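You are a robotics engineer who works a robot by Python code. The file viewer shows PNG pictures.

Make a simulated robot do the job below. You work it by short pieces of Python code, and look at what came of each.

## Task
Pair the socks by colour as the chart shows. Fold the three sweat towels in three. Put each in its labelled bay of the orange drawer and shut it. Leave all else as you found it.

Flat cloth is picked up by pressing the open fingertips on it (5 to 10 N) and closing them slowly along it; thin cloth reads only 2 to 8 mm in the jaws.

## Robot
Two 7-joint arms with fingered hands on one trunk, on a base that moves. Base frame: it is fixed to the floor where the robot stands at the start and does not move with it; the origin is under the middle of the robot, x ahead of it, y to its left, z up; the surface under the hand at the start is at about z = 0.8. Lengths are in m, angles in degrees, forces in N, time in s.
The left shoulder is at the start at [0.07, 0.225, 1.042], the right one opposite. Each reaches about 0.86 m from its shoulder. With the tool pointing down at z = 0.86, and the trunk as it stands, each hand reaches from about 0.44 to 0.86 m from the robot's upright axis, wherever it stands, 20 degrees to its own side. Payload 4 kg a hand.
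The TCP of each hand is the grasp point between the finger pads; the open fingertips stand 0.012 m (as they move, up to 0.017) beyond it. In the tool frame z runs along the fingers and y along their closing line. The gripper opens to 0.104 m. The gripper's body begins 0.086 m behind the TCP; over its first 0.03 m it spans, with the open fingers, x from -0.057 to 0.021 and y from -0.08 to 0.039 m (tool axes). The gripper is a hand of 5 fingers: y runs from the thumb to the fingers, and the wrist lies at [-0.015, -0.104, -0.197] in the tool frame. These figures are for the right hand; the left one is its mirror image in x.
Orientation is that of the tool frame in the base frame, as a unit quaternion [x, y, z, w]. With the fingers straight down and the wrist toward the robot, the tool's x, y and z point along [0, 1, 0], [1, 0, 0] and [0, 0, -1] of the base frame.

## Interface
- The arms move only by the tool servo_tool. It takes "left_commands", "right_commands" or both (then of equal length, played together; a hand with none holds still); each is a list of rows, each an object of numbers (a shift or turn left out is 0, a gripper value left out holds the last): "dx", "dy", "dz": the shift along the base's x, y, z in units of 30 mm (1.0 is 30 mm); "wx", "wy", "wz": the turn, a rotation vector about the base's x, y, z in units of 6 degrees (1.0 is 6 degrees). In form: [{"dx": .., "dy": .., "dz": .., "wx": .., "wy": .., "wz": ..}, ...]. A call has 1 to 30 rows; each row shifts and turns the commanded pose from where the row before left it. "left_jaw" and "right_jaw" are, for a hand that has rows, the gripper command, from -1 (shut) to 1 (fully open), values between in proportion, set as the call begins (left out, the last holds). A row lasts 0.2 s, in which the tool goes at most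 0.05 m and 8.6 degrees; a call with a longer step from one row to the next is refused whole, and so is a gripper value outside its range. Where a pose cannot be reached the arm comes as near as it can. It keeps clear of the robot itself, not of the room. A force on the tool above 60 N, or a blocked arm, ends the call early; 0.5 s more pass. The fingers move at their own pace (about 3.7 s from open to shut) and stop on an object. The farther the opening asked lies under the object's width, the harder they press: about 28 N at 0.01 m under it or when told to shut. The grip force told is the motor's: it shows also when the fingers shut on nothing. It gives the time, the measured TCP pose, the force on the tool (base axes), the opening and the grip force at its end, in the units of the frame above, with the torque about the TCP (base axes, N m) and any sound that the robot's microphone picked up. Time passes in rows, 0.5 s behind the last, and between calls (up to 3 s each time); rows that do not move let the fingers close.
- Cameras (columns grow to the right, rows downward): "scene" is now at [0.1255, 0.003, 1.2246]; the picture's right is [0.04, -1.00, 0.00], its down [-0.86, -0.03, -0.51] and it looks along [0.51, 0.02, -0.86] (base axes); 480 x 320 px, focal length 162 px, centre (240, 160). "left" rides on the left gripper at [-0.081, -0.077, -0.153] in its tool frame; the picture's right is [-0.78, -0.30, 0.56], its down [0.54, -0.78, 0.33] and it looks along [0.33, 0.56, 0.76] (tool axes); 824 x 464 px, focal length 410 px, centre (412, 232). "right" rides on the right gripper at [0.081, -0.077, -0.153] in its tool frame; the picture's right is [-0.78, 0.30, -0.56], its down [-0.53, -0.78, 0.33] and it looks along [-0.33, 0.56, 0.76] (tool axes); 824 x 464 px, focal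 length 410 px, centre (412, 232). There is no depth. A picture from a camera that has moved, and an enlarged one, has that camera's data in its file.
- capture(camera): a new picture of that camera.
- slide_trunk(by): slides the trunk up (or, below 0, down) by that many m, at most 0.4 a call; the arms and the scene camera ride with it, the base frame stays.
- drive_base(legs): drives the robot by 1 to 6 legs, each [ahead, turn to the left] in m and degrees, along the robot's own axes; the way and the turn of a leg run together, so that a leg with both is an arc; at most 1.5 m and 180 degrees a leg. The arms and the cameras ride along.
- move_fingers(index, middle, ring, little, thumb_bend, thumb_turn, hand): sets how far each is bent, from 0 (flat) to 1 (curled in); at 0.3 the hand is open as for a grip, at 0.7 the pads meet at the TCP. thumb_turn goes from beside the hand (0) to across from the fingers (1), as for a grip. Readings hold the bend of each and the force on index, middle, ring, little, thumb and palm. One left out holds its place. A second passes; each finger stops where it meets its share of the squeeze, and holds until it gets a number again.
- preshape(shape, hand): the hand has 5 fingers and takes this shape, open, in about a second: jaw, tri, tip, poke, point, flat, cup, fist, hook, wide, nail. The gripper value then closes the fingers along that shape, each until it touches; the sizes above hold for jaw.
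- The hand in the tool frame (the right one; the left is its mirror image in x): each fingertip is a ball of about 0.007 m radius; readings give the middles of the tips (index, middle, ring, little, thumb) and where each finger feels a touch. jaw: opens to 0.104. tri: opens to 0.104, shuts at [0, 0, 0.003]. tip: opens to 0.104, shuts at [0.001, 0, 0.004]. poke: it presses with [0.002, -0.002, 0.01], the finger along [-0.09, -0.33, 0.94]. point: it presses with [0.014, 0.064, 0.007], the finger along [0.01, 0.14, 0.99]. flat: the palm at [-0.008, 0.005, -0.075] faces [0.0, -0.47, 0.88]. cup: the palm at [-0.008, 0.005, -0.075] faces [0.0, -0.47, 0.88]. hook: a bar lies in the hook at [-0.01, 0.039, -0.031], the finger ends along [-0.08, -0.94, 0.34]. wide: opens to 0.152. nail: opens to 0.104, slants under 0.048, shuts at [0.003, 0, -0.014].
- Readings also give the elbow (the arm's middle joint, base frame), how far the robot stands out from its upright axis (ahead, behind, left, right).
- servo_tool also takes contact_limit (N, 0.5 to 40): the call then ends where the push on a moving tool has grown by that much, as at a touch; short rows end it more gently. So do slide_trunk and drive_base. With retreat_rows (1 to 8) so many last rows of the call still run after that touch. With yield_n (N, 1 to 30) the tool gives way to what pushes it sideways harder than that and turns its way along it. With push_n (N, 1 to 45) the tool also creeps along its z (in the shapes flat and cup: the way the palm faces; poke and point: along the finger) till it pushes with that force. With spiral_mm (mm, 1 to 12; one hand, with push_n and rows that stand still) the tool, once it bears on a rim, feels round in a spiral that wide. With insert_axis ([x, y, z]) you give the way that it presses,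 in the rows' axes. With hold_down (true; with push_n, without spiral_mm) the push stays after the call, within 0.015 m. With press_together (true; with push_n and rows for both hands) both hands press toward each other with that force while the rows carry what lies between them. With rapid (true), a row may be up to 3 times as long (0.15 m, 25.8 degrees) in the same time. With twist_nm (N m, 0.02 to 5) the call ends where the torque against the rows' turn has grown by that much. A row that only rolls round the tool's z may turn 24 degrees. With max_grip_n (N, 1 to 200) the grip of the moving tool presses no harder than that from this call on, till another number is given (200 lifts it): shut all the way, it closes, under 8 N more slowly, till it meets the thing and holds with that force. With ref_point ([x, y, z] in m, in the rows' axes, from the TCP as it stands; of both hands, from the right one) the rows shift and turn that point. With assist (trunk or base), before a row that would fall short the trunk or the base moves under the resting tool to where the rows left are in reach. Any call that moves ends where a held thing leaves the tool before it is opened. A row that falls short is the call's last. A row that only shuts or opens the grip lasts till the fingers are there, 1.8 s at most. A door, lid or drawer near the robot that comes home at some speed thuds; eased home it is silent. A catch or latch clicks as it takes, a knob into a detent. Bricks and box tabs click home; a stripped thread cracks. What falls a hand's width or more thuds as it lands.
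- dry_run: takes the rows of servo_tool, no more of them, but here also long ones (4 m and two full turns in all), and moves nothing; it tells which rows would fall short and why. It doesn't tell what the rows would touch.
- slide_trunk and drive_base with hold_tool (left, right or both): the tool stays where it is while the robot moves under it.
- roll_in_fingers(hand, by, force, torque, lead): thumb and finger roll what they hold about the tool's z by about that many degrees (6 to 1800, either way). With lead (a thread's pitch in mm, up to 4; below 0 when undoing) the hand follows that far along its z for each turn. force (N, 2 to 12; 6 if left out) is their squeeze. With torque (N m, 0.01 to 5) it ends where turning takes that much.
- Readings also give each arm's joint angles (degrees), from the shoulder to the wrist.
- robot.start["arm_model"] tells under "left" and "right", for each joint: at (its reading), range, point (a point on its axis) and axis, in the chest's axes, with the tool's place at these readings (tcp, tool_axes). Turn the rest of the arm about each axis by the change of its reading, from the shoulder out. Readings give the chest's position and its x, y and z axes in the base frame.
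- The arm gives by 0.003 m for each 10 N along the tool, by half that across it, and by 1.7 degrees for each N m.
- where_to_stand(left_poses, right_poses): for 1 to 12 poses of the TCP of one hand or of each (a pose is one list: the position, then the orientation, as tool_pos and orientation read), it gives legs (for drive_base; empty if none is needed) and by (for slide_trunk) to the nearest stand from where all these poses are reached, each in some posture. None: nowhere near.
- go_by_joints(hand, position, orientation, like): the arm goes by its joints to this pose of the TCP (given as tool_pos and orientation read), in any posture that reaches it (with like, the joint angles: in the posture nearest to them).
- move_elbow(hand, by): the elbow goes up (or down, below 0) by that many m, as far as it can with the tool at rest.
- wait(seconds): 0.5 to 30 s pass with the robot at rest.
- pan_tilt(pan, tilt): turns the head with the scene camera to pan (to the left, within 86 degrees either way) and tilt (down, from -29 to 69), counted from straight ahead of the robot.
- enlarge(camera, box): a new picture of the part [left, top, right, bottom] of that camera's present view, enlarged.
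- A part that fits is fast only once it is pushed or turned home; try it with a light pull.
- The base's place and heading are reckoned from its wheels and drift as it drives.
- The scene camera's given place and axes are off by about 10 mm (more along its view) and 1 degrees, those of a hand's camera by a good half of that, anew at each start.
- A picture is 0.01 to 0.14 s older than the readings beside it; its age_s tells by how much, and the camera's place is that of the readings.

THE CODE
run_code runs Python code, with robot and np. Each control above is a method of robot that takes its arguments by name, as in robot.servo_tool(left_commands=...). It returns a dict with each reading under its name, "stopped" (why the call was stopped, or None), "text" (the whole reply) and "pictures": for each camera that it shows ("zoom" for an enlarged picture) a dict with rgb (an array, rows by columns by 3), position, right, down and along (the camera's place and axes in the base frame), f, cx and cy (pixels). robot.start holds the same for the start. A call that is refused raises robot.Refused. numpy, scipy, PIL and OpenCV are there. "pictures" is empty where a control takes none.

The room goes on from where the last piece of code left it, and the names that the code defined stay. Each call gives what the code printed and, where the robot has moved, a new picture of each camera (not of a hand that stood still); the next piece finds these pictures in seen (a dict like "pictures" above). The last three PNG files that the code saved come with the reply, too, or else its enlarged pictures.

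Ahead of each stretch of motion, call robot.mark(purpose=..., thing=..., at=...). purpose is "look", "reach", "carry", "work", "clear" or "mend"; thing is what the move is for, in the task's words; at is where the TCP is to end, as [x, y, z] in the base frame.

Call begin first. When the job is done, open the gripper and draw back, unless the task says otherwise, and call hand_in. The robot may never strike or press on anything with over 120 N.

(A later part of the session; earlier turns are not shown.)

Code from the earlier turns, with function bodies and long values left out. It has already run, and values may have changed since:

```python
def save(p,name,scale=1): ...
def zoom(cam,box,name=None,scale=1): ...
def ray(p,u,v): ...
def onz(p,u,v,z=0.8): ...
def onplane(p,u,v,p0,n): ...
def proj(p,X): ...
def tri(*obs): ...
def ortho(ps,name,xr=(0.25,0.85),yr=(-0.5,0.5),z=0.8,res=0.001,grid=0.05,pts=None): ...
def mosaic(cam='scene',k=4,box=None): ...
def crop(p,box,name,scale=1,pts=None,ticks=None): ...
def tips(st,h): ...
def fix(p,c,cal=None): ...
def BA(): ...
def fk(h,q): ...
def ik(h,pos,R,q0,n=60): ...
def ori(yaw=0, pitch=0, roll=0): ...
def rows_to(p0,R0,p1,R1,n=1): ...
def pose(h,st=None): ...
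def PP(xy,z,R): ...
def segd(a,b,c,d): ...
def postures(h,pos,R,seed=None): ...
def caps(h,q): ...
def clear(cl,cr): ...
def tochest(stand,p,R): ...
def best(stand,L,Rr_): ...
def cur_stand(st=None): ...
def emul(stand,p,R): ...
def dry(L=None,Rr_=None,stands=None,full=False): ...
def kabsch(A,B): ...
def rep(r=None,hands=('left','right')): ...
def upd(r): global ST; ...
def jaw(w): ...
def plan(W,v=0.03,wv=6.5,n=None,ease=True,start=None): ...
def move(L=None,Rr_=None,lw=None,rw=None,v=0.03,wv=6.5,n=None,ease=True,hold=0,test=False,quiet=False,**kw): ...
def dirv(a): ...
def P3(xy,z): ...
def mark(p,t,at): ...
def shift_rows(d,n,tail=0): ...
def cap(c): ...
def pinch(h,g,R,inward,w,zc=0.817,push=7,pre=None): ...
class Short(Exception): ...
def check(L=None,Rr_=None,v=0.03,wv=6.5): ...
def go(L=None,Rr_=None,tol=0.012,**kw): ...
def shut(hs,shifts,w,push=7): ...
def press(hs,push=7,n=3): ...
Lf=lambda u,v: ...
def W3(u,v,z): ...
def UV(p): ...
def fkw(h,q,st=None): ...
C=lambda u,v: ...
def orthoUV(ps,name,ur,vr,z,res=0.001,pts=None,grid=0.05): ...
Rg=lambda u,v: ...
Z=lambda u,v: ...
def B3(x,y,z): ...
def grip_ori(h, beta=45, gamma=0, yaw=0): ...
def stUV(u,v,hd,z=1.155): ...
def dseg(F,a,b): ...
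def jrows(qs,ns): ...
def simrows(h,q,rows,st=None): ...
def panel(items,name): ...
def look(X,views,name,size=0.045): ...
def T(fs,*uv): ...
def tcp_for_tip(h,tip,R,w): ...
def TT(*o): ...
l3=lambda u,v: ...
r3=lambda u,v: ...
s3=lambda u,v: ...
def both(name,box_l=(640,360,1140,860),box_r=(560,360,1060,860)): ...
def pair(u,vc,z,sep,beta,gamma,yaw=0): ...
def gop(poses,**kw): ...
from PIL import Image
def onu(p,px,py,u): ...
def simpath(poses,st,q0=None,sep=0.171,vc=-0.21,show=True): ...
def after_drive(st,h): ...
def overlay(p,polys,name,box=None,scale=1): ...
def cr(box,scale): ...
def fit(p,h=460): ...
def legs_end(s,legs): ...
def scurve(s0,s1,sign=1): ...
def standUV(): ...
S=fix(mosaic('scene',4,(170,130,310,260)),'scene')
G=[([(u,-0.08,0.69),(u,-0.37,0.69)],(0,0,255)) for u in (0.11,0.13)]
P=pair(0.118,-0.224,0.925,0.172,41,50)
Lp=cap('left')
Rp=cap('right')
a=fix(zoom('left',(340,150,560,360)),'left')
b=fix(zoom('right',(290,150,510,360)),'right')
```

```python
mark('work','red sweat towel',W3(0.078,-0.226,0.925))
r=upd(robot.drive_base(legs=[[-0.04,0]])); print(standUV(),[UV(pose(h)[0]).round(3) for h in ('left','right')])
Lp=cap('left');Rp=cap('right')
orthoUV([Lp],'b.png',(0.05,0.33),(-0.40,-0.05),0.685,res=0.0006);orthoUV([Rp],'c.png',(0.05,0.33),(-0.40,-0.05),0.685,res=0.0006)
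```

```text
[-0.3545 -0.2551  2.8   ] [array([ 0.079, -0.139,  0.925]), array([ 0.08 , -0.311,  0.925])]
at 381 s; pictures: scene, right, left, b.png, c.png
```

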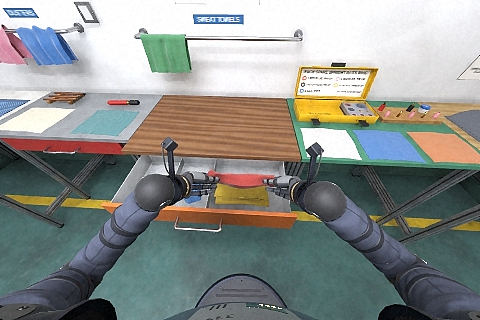

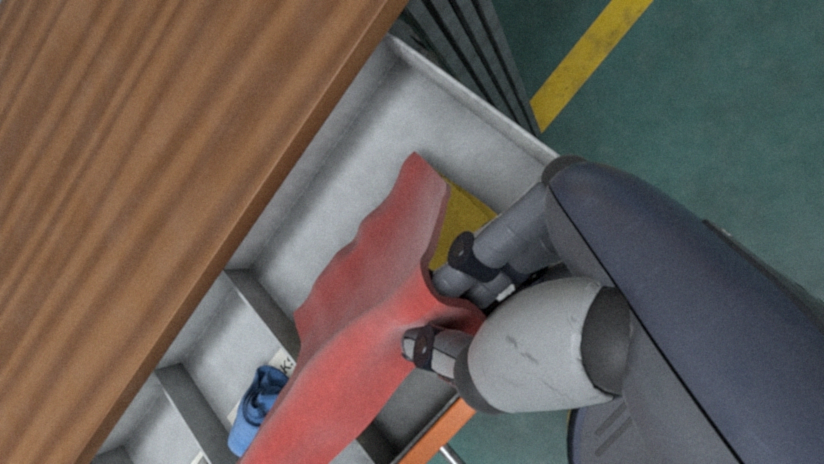

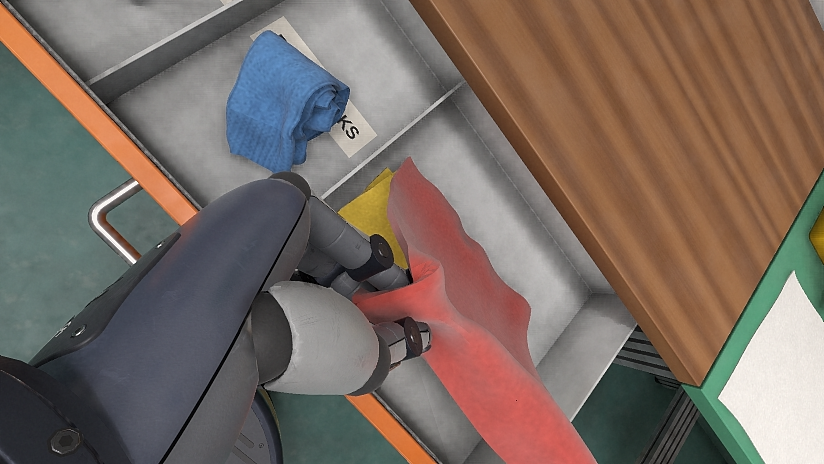

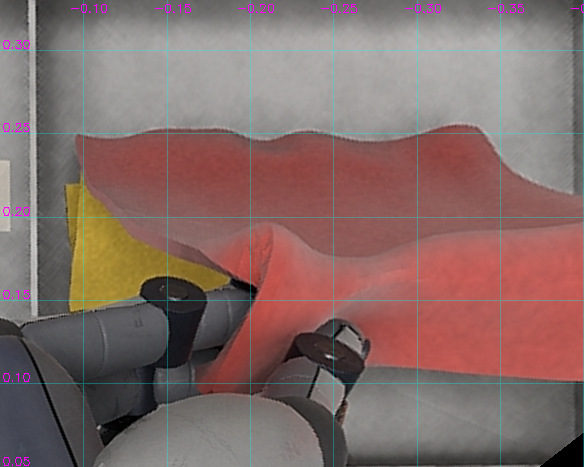

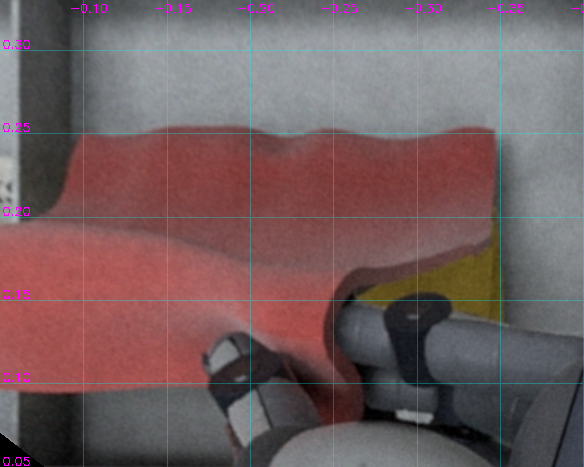

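```python
a=fix(zoom('left',(330,130,560,360)),'left'); b=fix(zoom('right',(280,130,510,360)),'right')
Image.fromarray(np.vstack([a['rgb'],b['rgb']])).save('b.png')
print('far-left',TT((Lp,409,156),(Rp,295,315)),'far-right',TT((Lp,529,307),(Rp,416,152)))
S=fix(mosaic('scene',4,(170,130,310,260)),'scene')
overlay(S,G,'a.png',(680,560,1240,1000),1.6)
```

```text
far-left ([0.2533, -0.0954, 0.6751], [0.0005, 0.0005]) far-right ([0.2623, -0.3459, 0.6648], [0.0004, 0.0004])
at 381 s; pictures: b.png, a.png
```

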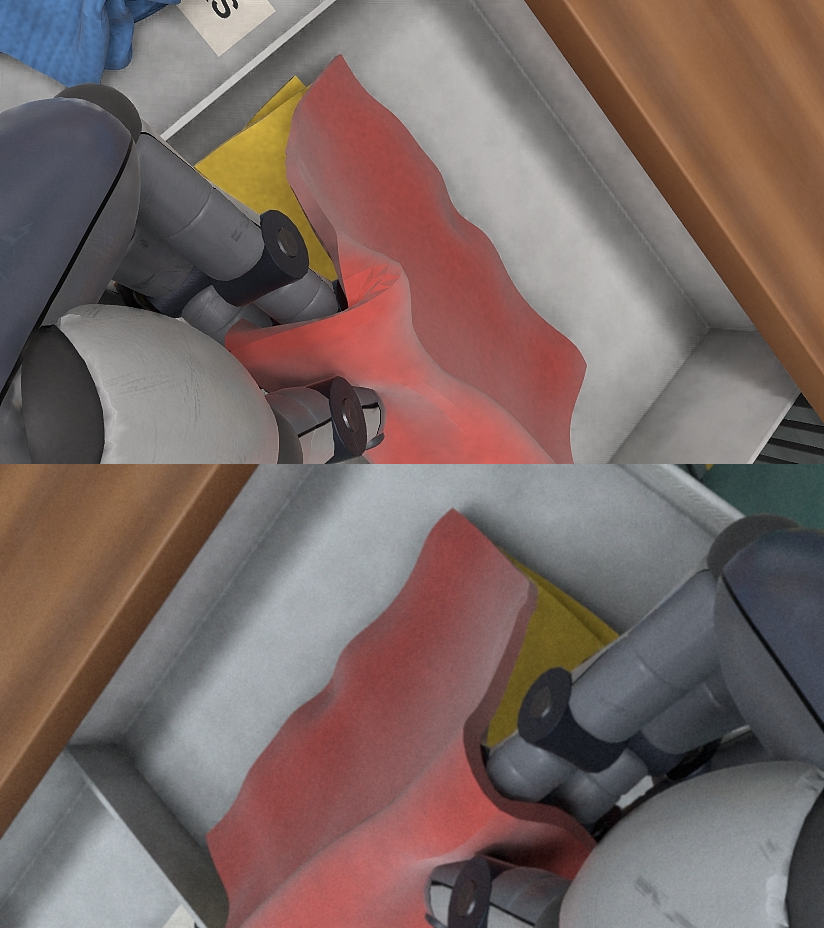

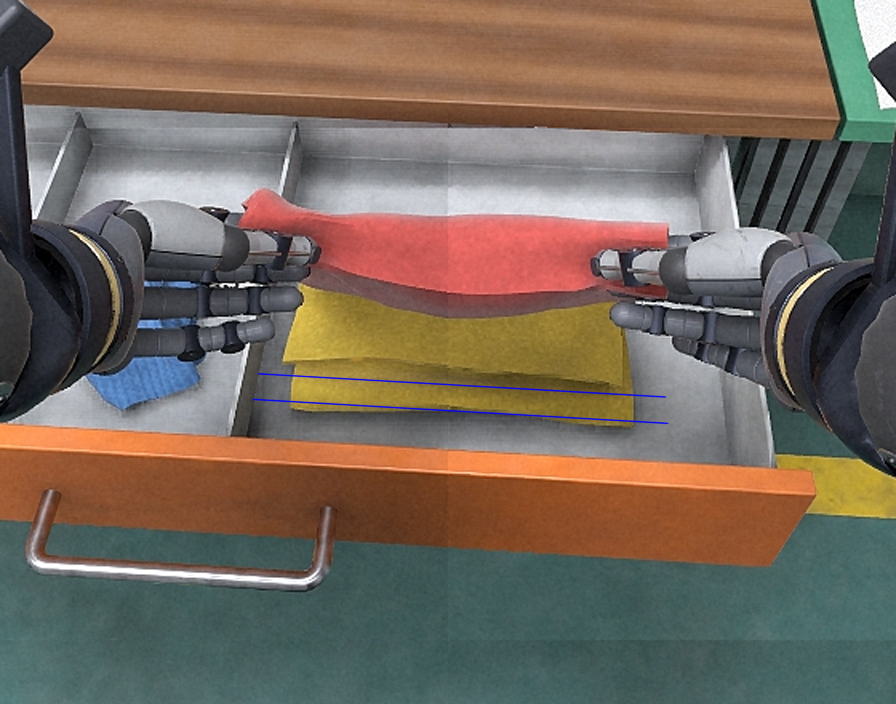

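```python
mark('mend','red sweat towel',W3(0.12,-0.225,0.968))
r=gop([(0.12,-0.225,0.968,0.172,41,49)],v=0.012)
Lp=cap('left');Rp=cap('right')
a=fix(zoom('left',(310,150,540,380)),'left'); b=fix(zoom('right',(300,150,530,380)),'right')
Image.fromarray(np.vstack([a['rgb'],b['rgb']])).save('a.png')
orthoUV([Lp],'b.png',(0.05,0.33),(-0.40,-0.05),0.685,res=0.0006);orthoUV([Rp],'c.png',(0.05,0.33),(-0.40,-0.05),0.685,res=0.0006)
```

```text
t 382.9 stopped: None | base [-0.3166, -0.3009, 10.6] chest z 1.1547
  left [0.1363, -0.1221, 0.9686] ypr [ 60.8 -34.5 -52.8] F [-0.1, -0.9, 1.5] w 0.0 gf 28.1 ff [0.0, 0.0, 0.0, 0.0, 0.0, 0.0] q [28, 28, -28, 137, 29, -101, 132]
  right [0.1601, -0.2921, 0.9681] ypr [-45.3 -34.6  52.9] F [-0.9, -1.7, -2.9] w 0.0 gf 27.8 ff [0.0, 0.1, 0.0, 0.0, 0.0, 0.1] q [31, 29, -36, 139, 24, -104, 143]
  > left joints allow a turn about the tool's z of: [360.0, -40.0]
  > right joints allow a turn about the tool's z of: [30.0, -360.0]
at 384 s; pictures: scene, right, left, a.png, b.png, c.png
```

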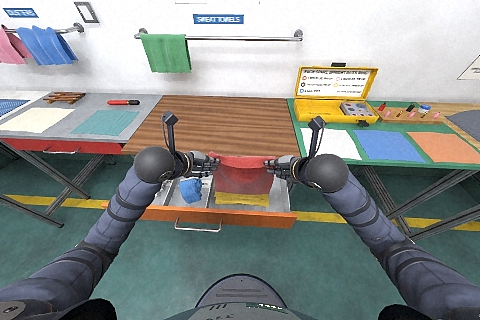

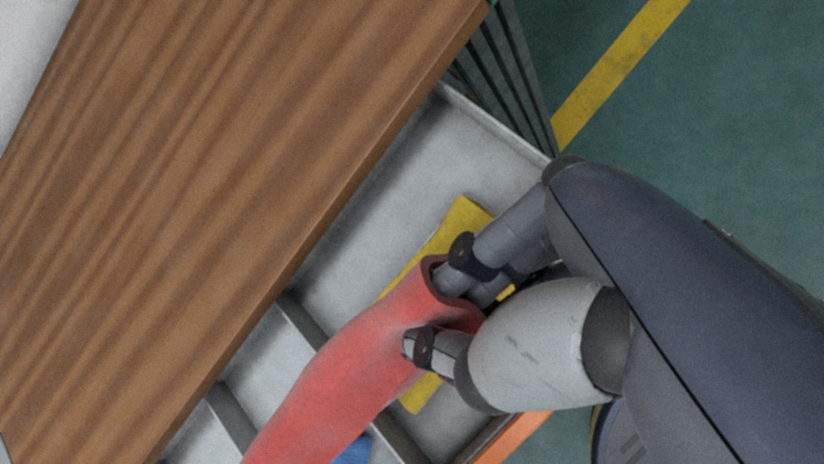

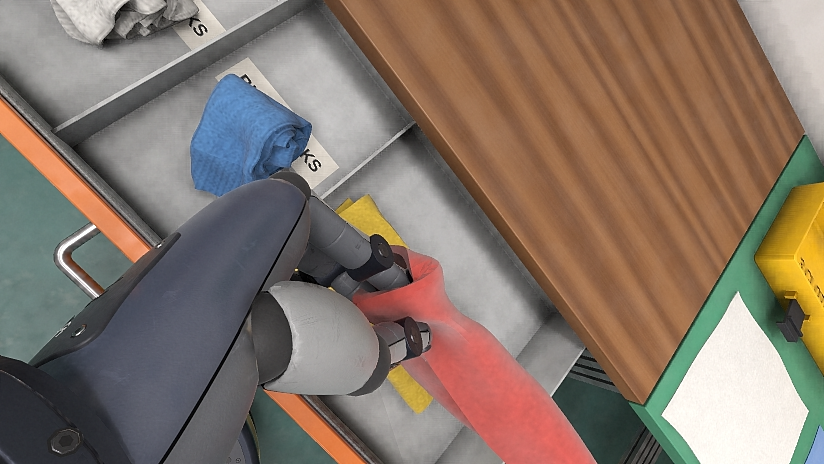

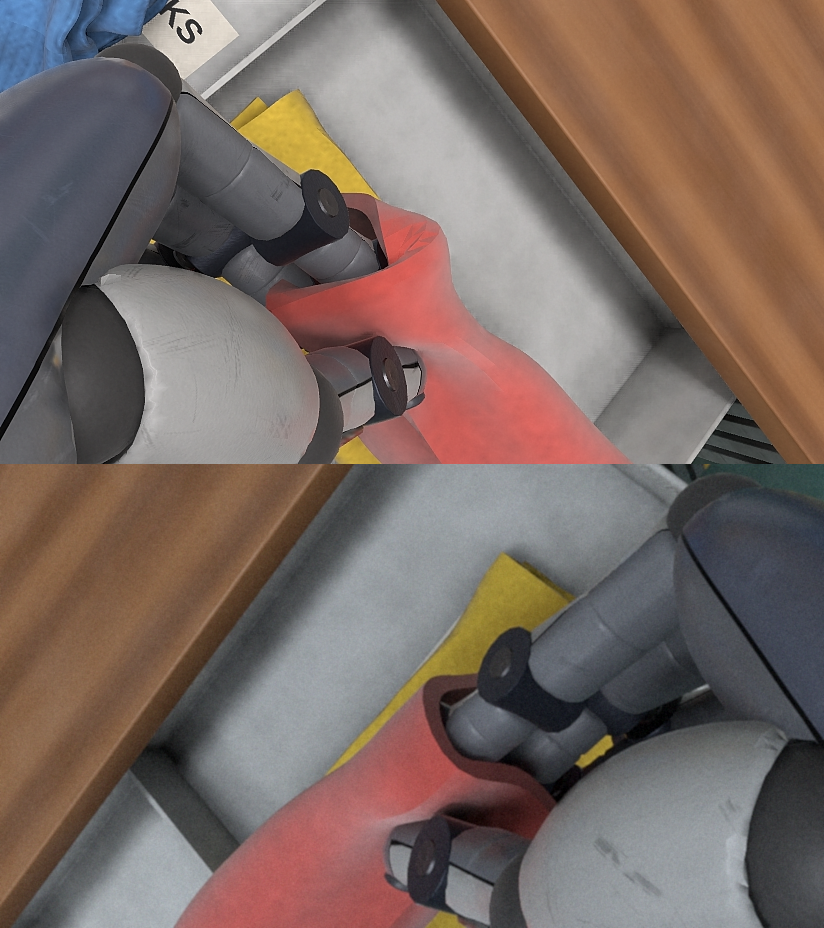

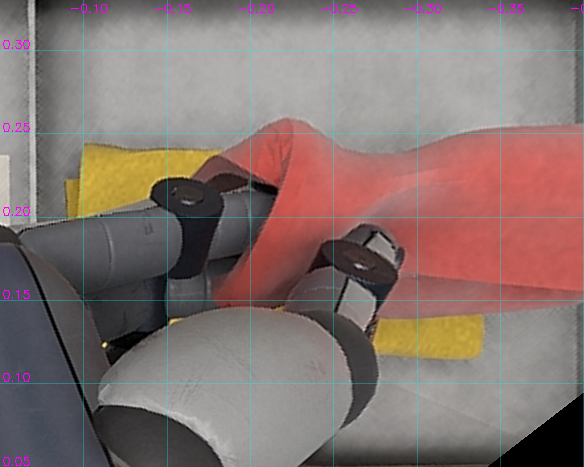

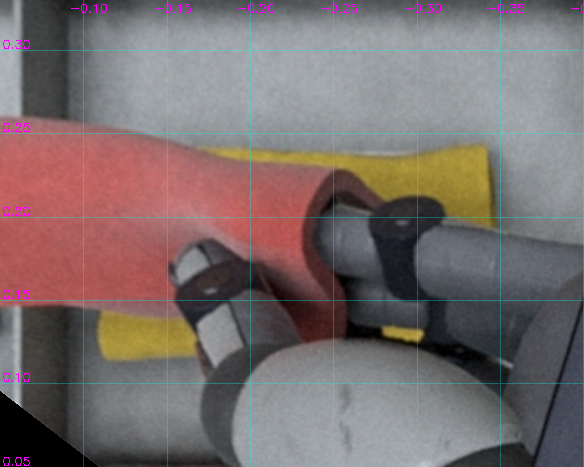

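```python
S=fix(mosaic('scene',4,(170,130,310,260)),'scene')
overlay(S,[],'a.png',(800,600,1160,880),2.6)
a=fix(zoom('left',(370,330,500,460)),'left'); b=fix(zoom('right',(340,330,470,460)),'right')
Image.fromarray(np.vstack([a['rgb'],b['rgb']])).save('b.png')
```

```text
at 385 s; pictures: a.png, b.png
```

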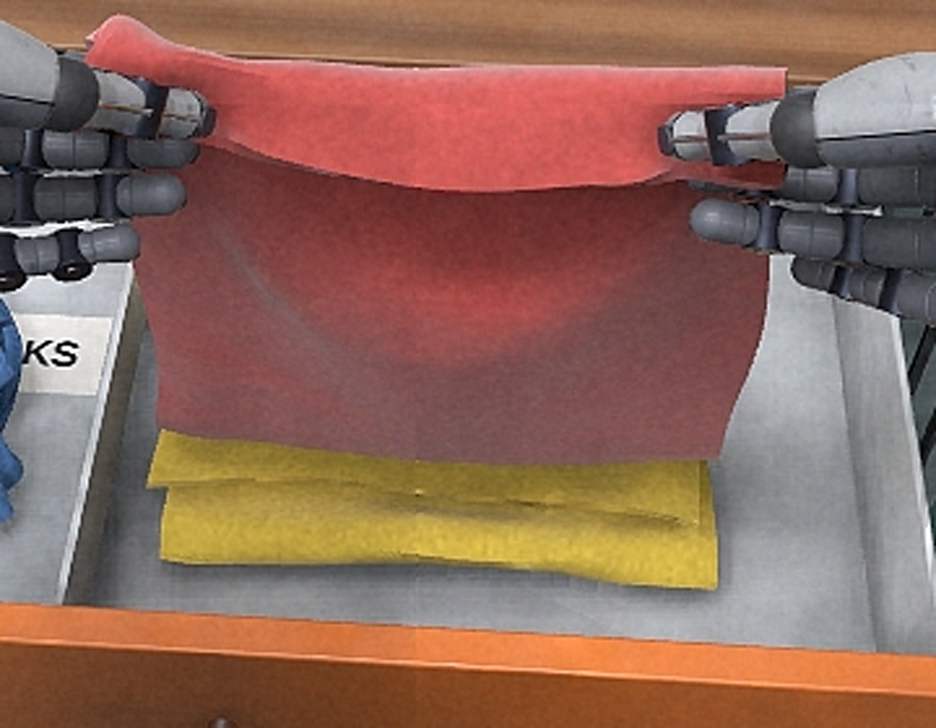

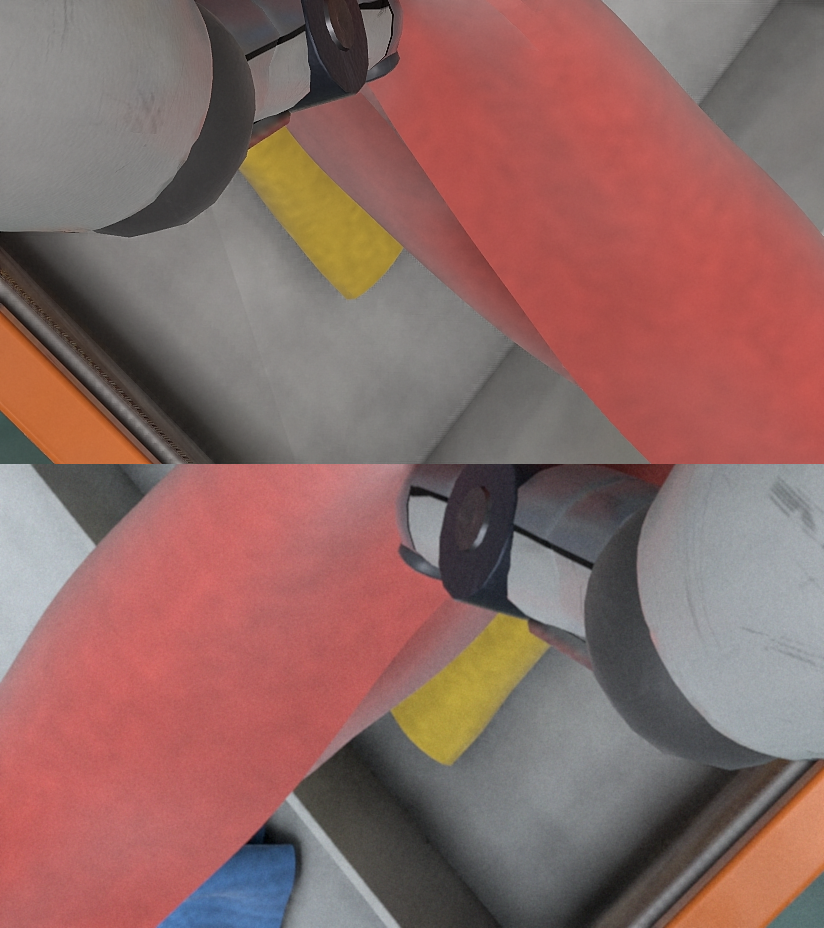

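```python
def gop2(poses,dzr=0.0,**kw):
    P=[pair(*a) for a in poses]; d=np.broadcast_to(dzr,len(P))
    return go([p[0] for p in P],[(p[1][0]+[0,0,k],p[1][1]) for p,k in zip(P,d)],**kw)
mark('mend','red sweat towel',W3(0.243,-0.224,0.995))
r=gop2([(0.15,-0.224,1.015,0.172,42,46),(0.225,-0.224,1.015,0.172,42,46),(0.245,-0.224,0.995,0.172,42,46)],0.012,v=0.016)
S=fix(mosaic('scene',4,(170,90,310,240)),'scene')
overlay(S,[],'a.png',(800,460,1160,880),2.2)
```

```text
t 387.6 stopped: None | base [-0.3166, -0.3009, 10.6] chest z 1.1543
  left [0.2627, -0.1028, 0.9941] ypr [ 60.2 -32.5 -55.6] F [1.4, -1.9, 3.4] w 0.0 gf 28.0 ff [0.0, 0.0, 0.1, 0.0, 0.0, 0.0] q [42, 23, -30, 112, 29, -91, 124]
  right [0.2853, -0.2736, 1.0072] ypr [-44.3 -32.5  55.3] F [-1.0, -0.8, -1.9] w 0.0 gf 28.1 ff [0.0, 0.0, 0.1, 0.1, 0.0, 0.1] q [45, 24, -34, 116, 28, -95, 133]
  > left joints allow a turn about the tool's z of: [360.0, -70.0]
  > right joints allow a turn about the tool's z of: [60.0, -360.0]
at 389 s; pictures: scene, right, left, a.png
```

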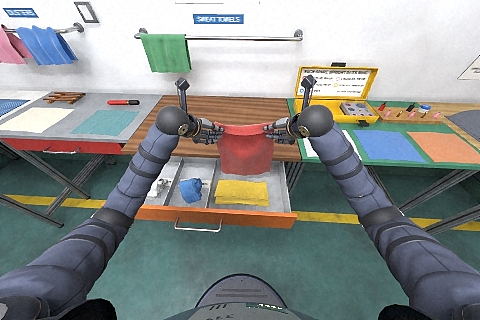

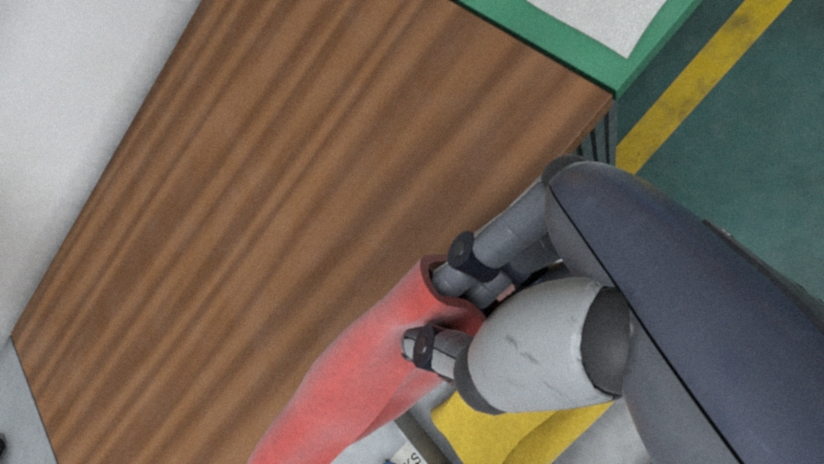

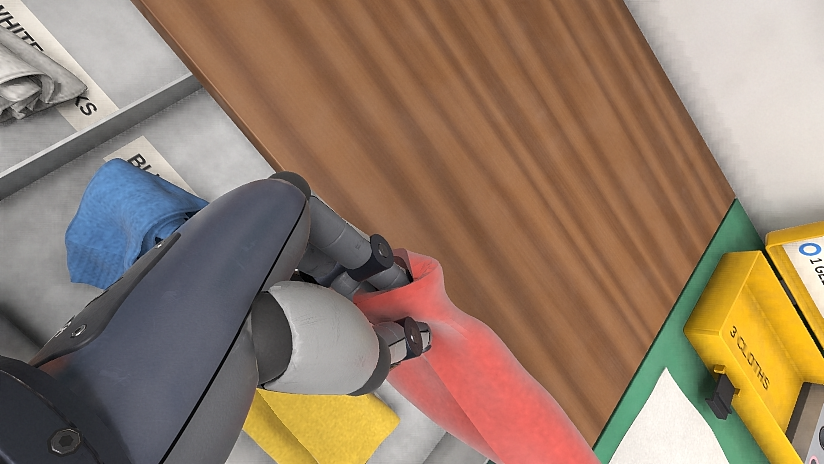

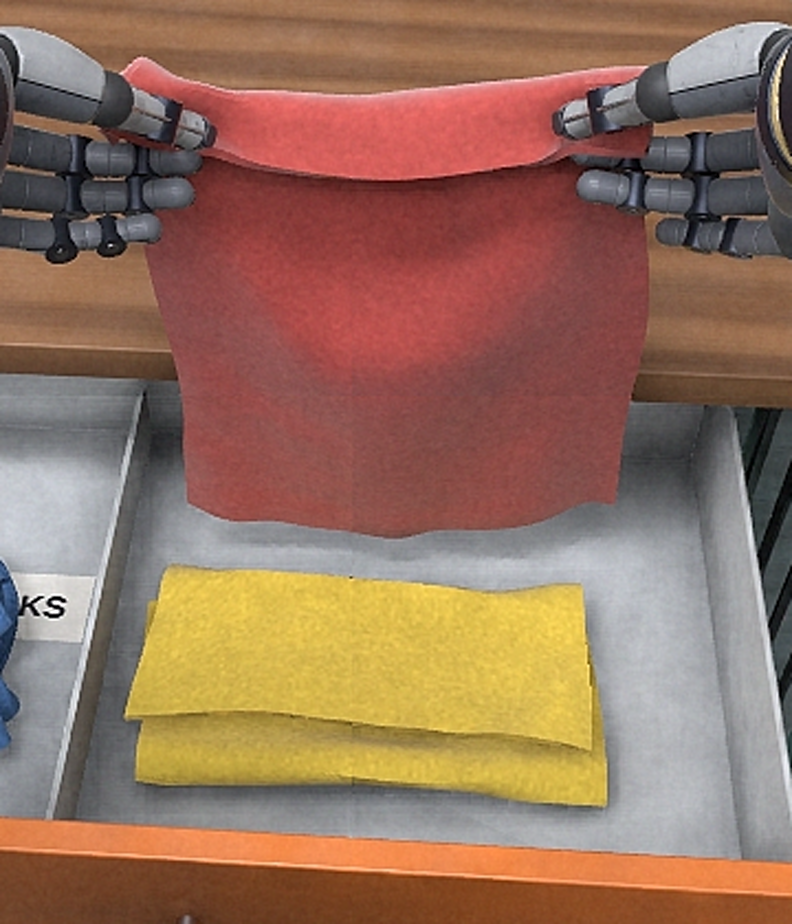

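```python
c=cr((800,460),2.2)
for u in (0.255,0.27,0.285):
    a=onu(S,*c(188,503),u); b=onu(S,*c(615,503),u); m=onu(S,*c(395,538),u)
    print(u,a.round(3),b.round(3),m.round(3),np.linalg.norm(a-b).round(3))
print('yellow',[UV(onz(S,*c(x,y),z)).round(3).tolist() for x,y,z in [(168,565,0.684),(582,584,0.684),(380,580,0.68),(137,780,0.668),(606,806,0.668),(126,718,0.68),(591,749,0.68)]])
```

```text
0.255 [ 0.255 -0.117  0.727] [ 0.255 -0.352  0.746] [ 0.255 -0.233  0.704] 0.236
0.27 [ 0.27  -0.113  0.707] [ 0.27  -0.355  0.727] [ 0.27  -0.233  0.683] 0.243
0.285 [ 0.285 -0.109  0.688] [ 0.285 -0.359  0.708] [ 0.285 -0.233  0.663] 0.25
yellow [[0.242, -0.103, 0.684], [0.244, -0.341, 0.684], [0.242, -0.226, 0.68], [0.116, -0.104, 0.668], [0.117, -0.349, 0.668], [0.145, -0.095, 0.68], [0.142, -0.341, 0.68]]
at 389 s; pictures: none, as the robot has not moved
```

```python
mark('work','red sweat towel',W3(0.10,-0.224,0.868))
r=gop2([(0.218,-0.224,0.986,0.172,42,47),(0.18,-0.224,0.968,0.172,42,48),(0.10,-0.224,0.868,0.172,42,53)],[0.005,0.004,0.0],v=0.013)
Lp=cap('left');Rp=cap('right')
S=fix(mosaic('scene',4,(170,130,310,260)),'scene')
overlay(S,G,'a.png',(680,560,1240,1000),1.6)
orthoUV([Lp],'b.png',(0.05,0.33),(-0.40,-0.05),0.685,res=0.0006);orthoUV([Rp],'c.png',(0.05,0.33),(-0.40,-0.05),0.685,res=0.0006)
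```

```text
t 393.4 stopped: None | base [-0.3166, -0.3009, 10.6] chest z 1.1548
  left [0.1168, -0.1238, 0.8686] ypr [ 63.8 -36.4 -48.3] F [1.1, -1.5, 3.4] w 0.0 gf 27.8 ff [0.1, 0.1, 0.0, 0.0, 0.0, 0.0] q [14, 31, -32, 133, 21, -88, 132]
  right [0.141, -0.2939, 0.8683] ypr [-48.5 -36.1  48.8] F [-0.6, -1.1, -1.4] w 0.0 gf 27.9 ff [0.1, 0.0, 0.1, 0.1, 0.0, 0.0] q [18, 33, -42, 135, 14, -91, 145]
  > left joints allow a turn about the tool's z of: [360.0, -60.0]
  > right joints allow a turn about the tool's z of: [50.0, -100.0]
at 394 s; pictures: scene, right, left, a.png, b.png, c.png
```

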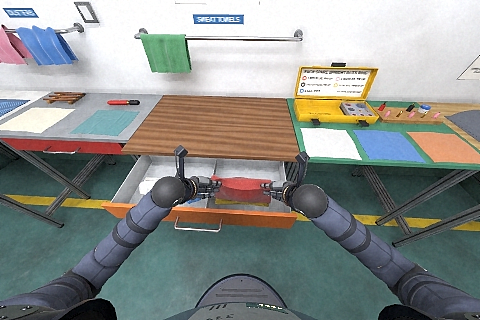

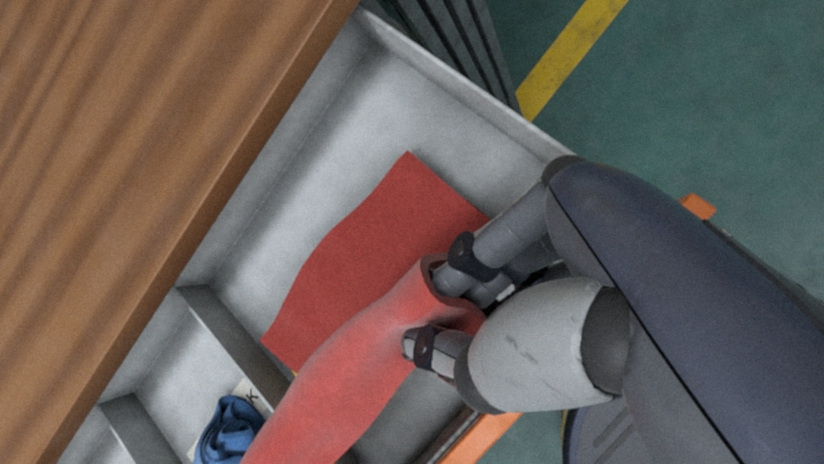

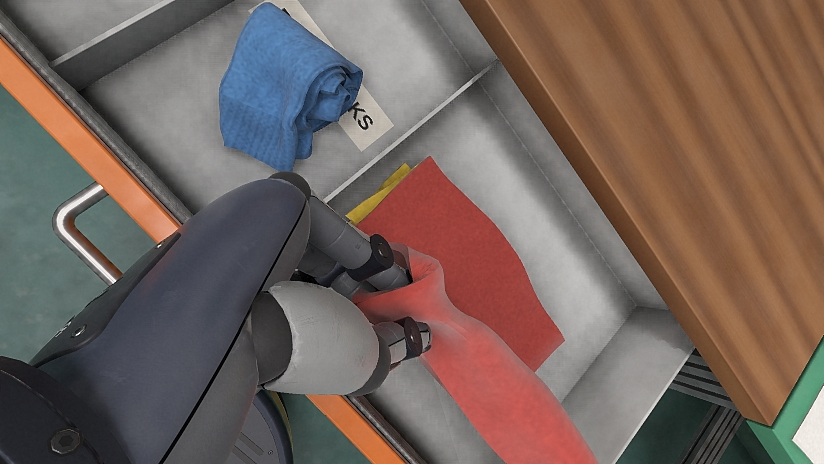

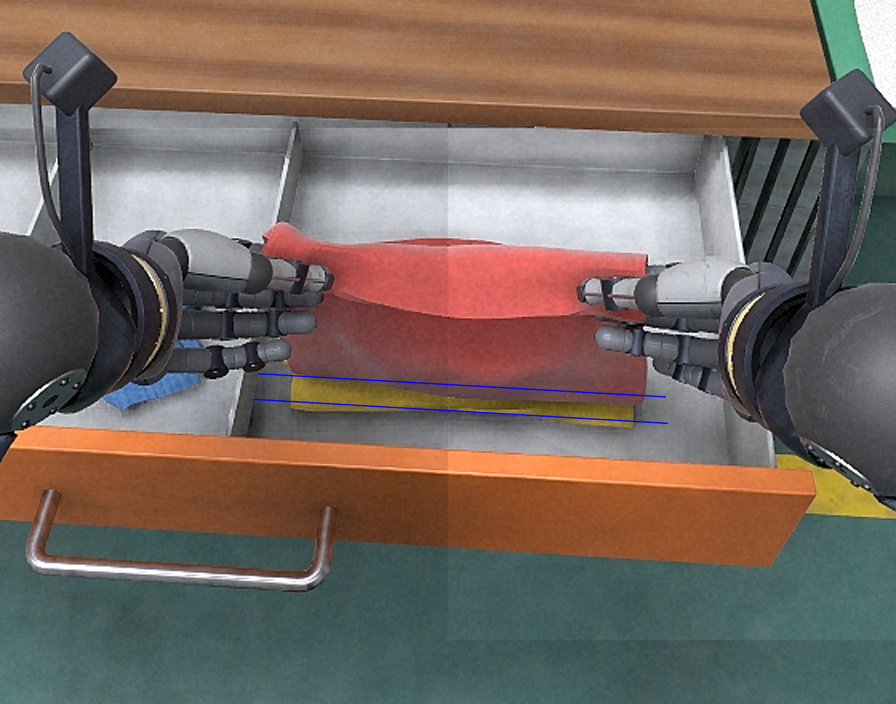

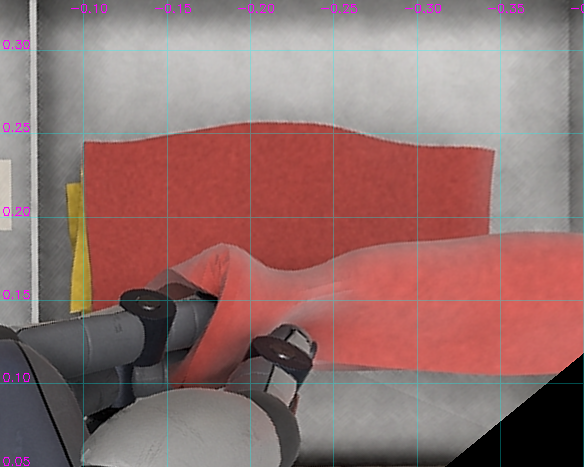

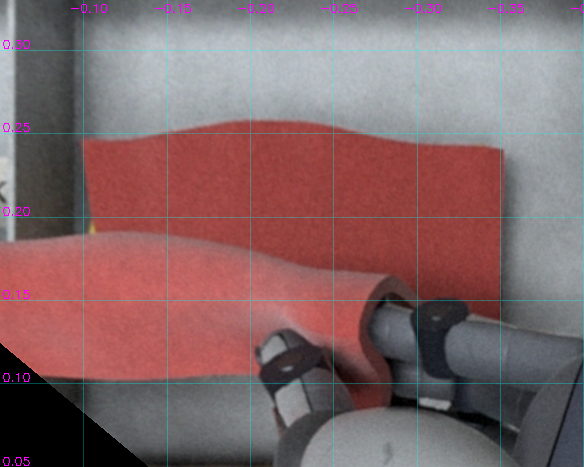

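```python
mark('work','red sweat towel',W3(0.243,-0.225,0.748))
r=gop([(0.162,-0.225,0.818,0.172,43,60),(0.218,-0.225,0.768,0.172,44,68),(0.243,-0.225,0.748,0.172,46,74)],v=0.014,wv=4)
S=fix(mosaic('scene',4,(170,130,310,260)),'scene')
overlay(S,G,'a.png',(680,560,1240,1000),1.6)
```

```text
t 397.4 stopped: None | base [-0.3166, -0.3009, 10.6] chest z 1.1544
  left [0.2597, -0.1041, 0.7478] ypr [ 82.8 -41.9 -21.9] F [2.2, -1.5, 3.1] w 0.0 gf 27.5 ff [0.1, 0.1, 0.0, 0.0, 0.0, 0.0] q [35, 16, -36, 81, 31, -84, 118]
  right [0.283, -0.2754, 0.748] ypr [-67.4 -42.2  21.7] F [-0.9, -1.0, -2.0] w 0.0 gf 28.1 ff [0.0, 0.0, 0.0, 0.0, 0.0, 0.0] q [36, 19, -41, 84, 32, -84, 128]
  > left joints allow a turn about the tool's z of: [180.0, -90.0]
  > right joints allow a turn about the tool's z of: [90.0, -220.0]
at 400 s; pictures: scene, right, left, a.png
```

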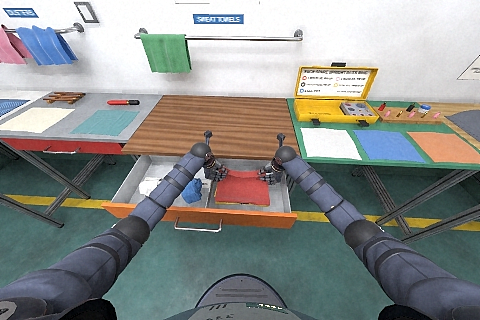

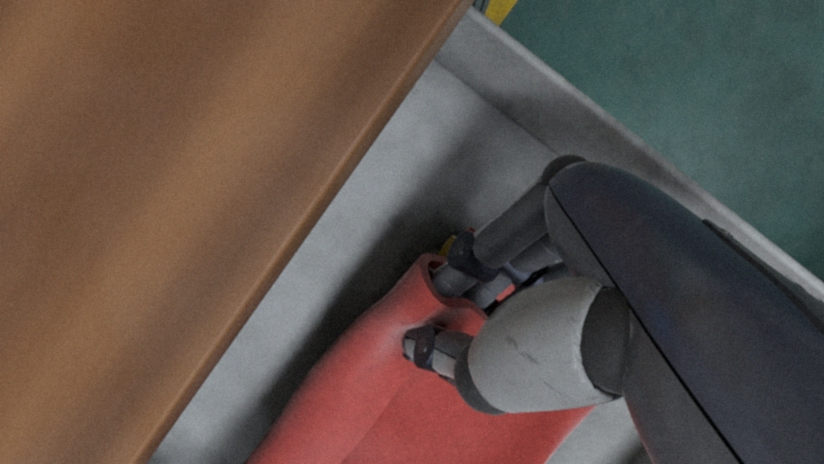

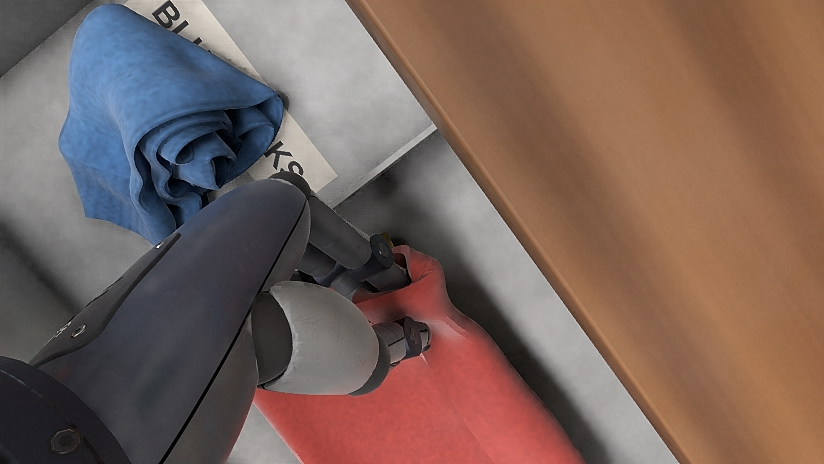

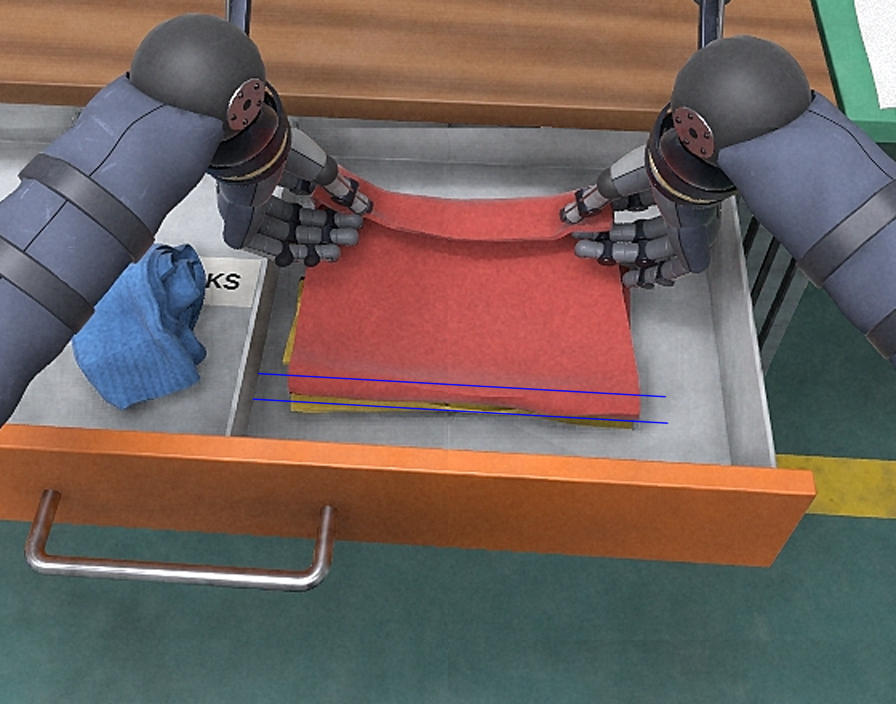

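```python
mark('work','red sweat towel',W3(0.153,-0.225,0.74))
r=gop([(0.259,-0.225,0.746,0.172,46,76),(0.225,-0.225,0.742,0.172,46,78),(0.153,-0.225,0.74,0.172,46,78)],v=0.011,wv=4)
Lp=cap('left');Rp=cap('right')
S=fix(mosaic('scene',4,(170,130,310,260)),'scene')
overlay(S,G,'a.png',(680,560,1240,1000),1.6)
orthoUV([Lp],'b.png',(0.05,0.30),(-0.40,-0.05),0.695,res=0.0005);orthoUV([Rp],'c.png',(0.05,0.30),(-0.40,-0.05),0.695,res=0.0005)
```

```text
t 403.6 stopped: None | base [-0.3166, -0.3009, 10.6] chest z 1.1552
  left [0.1707, -0.1174, 0.7402] ypr [ 86.5 -42.7 -16.4] F [4.0, -2.1, 1.0] w 0.0 gf 28.1 ff [0.0, 0.1, 0.0, 0.0, 0.0, 0.0] q [25, 21, -36, 99, 31, -92, 125]
  right [0.1938, -0.2876, 0.7398] ypr [-71.1 -42.5  16.2] F [0.2, -1.1, -1.7] w 0.0 gf 28.4 ff [0.0, 0.0, 0.1, 0.0, 0.0, 0.0] q [26, 24, -42, 101, 31, -91, 136]
  > left joints allow a turn about the tool's z of: [360.0, -70.0]
  > right joints allow a turn about the tool's z of: [70.0, -360.0]
at 404 s; pictures: scene, right, left, a.png, b.png, c.png
```

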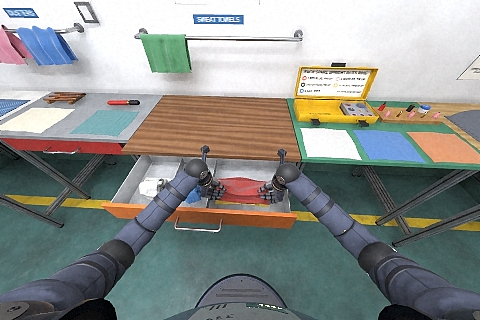

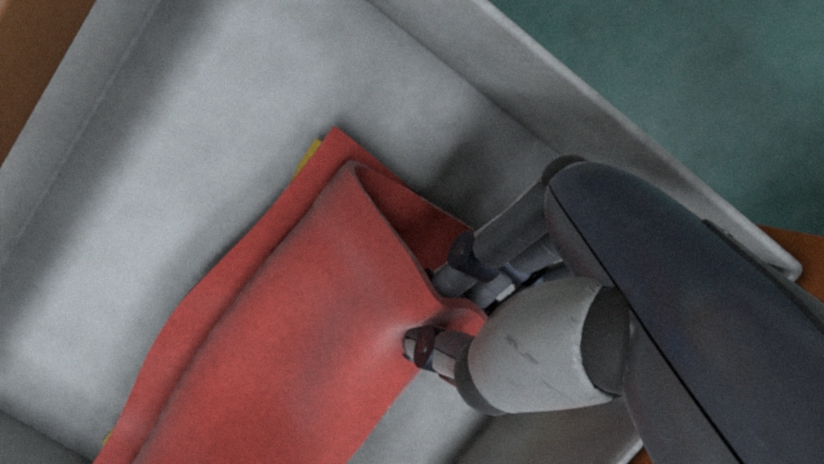

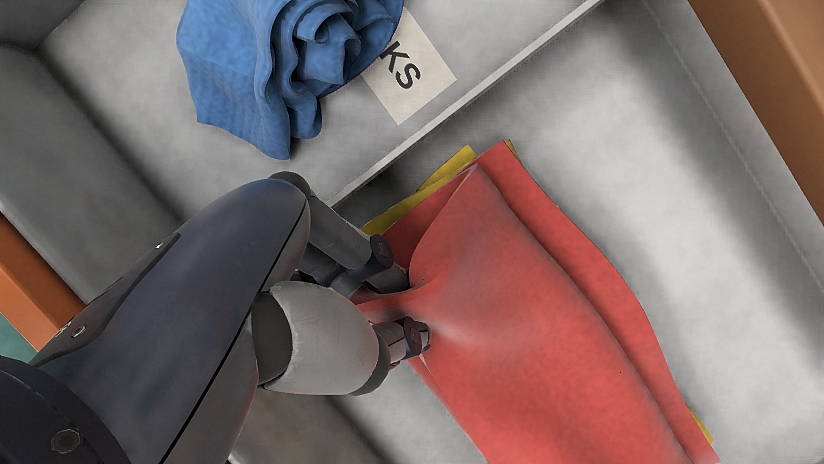

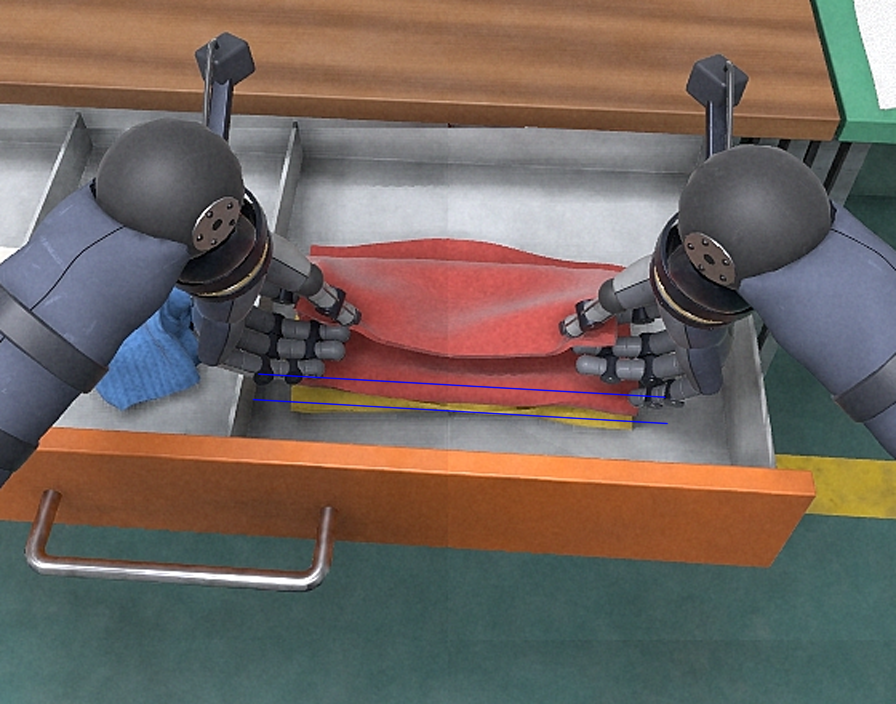

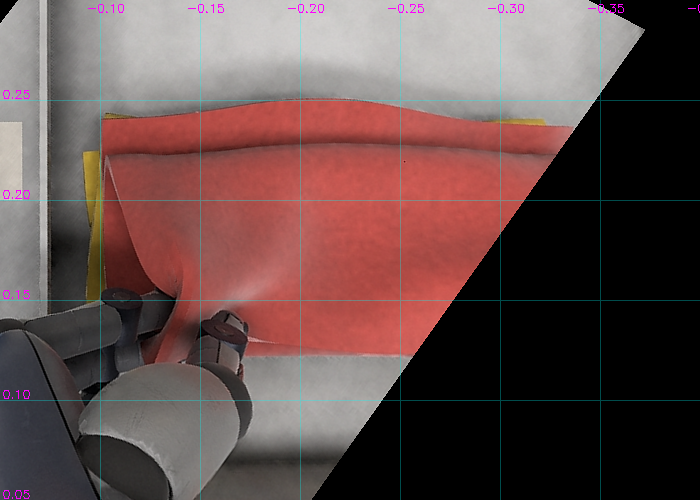

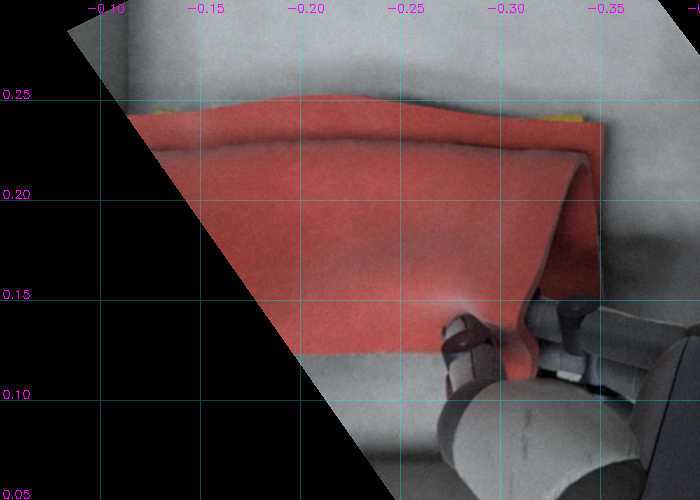

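```python
def release(u,vc,z,sep):
    mark('clear',THING,W3(u-0.002,vc,z+0.02))
    P=[pair(*a) for a in [(u,vc,z+0.003,sep+0.005,49,78),(u-0.002,vc+0.001,z+0.02,sep+0.025,56,78)]]
    W={'left':[p[0] for p in P],'right':[p[1] for p in P]}
    ok,t=check(W['left'],W['right']); assert ok,t
    rows=plan(W,n=10)
    r=upd(robot.servo_tool(left_commands=[dict(dx=0.)]*2+rows['left'],right_commands=[dict(dx=0.)]*2+rows['right'],left_jaw=jaw(0.075),right_jaw=jaw(0.075)))
    rep(r)
THING='red sweat towel'
release(0.153,-0.225,0.74,0.172)
Lp=cap('left');Rp=cap('right')
S=fix(mosaic('scene',4,(170,130,310,260)),'scene')
overlay(S,G,'a.png',(680,560,1240,1000),1.6)
orthoUV([Lp],'b.png',(0.05,0.30),(-0.40,-0.05),0.695,res=0.0005);orthoUV([Rp],'c.png',(0.05,0.30),(-0.40,-0.05),0.695,res=0.0005)
```

```text
t 407.0 stopped: None | base [-0.3166, -0.3009, 10.6] chest z 1.1548
  left [0.1664, -0.1042, 0.7597] ypr [ 89.9 -33.4 -14.1] F [2.8, -1.8, -0.2] w 0.0752 gf 0.1 ff [0.0, 0.1, 0.1, 0.0, 0.1, 0.0] q [28, 21, -40, 102, 25, -102, 129]
  right [0.1936, -0.2984, 0.7603] ypr [-74.  -33.1  14.3] F [-0.7, -2.2, -1.8] w 0.0755 gf 0.0 ff [0.0, 0.1, 0.0, 0.0, 0.0, 0.1] q [31, 22, -46, 103, 27, -102, 140]
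  > left joints allow a turn about the tool's z of: [360.0, -50.0]
  > right joints allow a turn about the tool's z of: [50.0, -360.0]
at 407 s; pictures: scene, right, left, a.png, b.png, c.png
```

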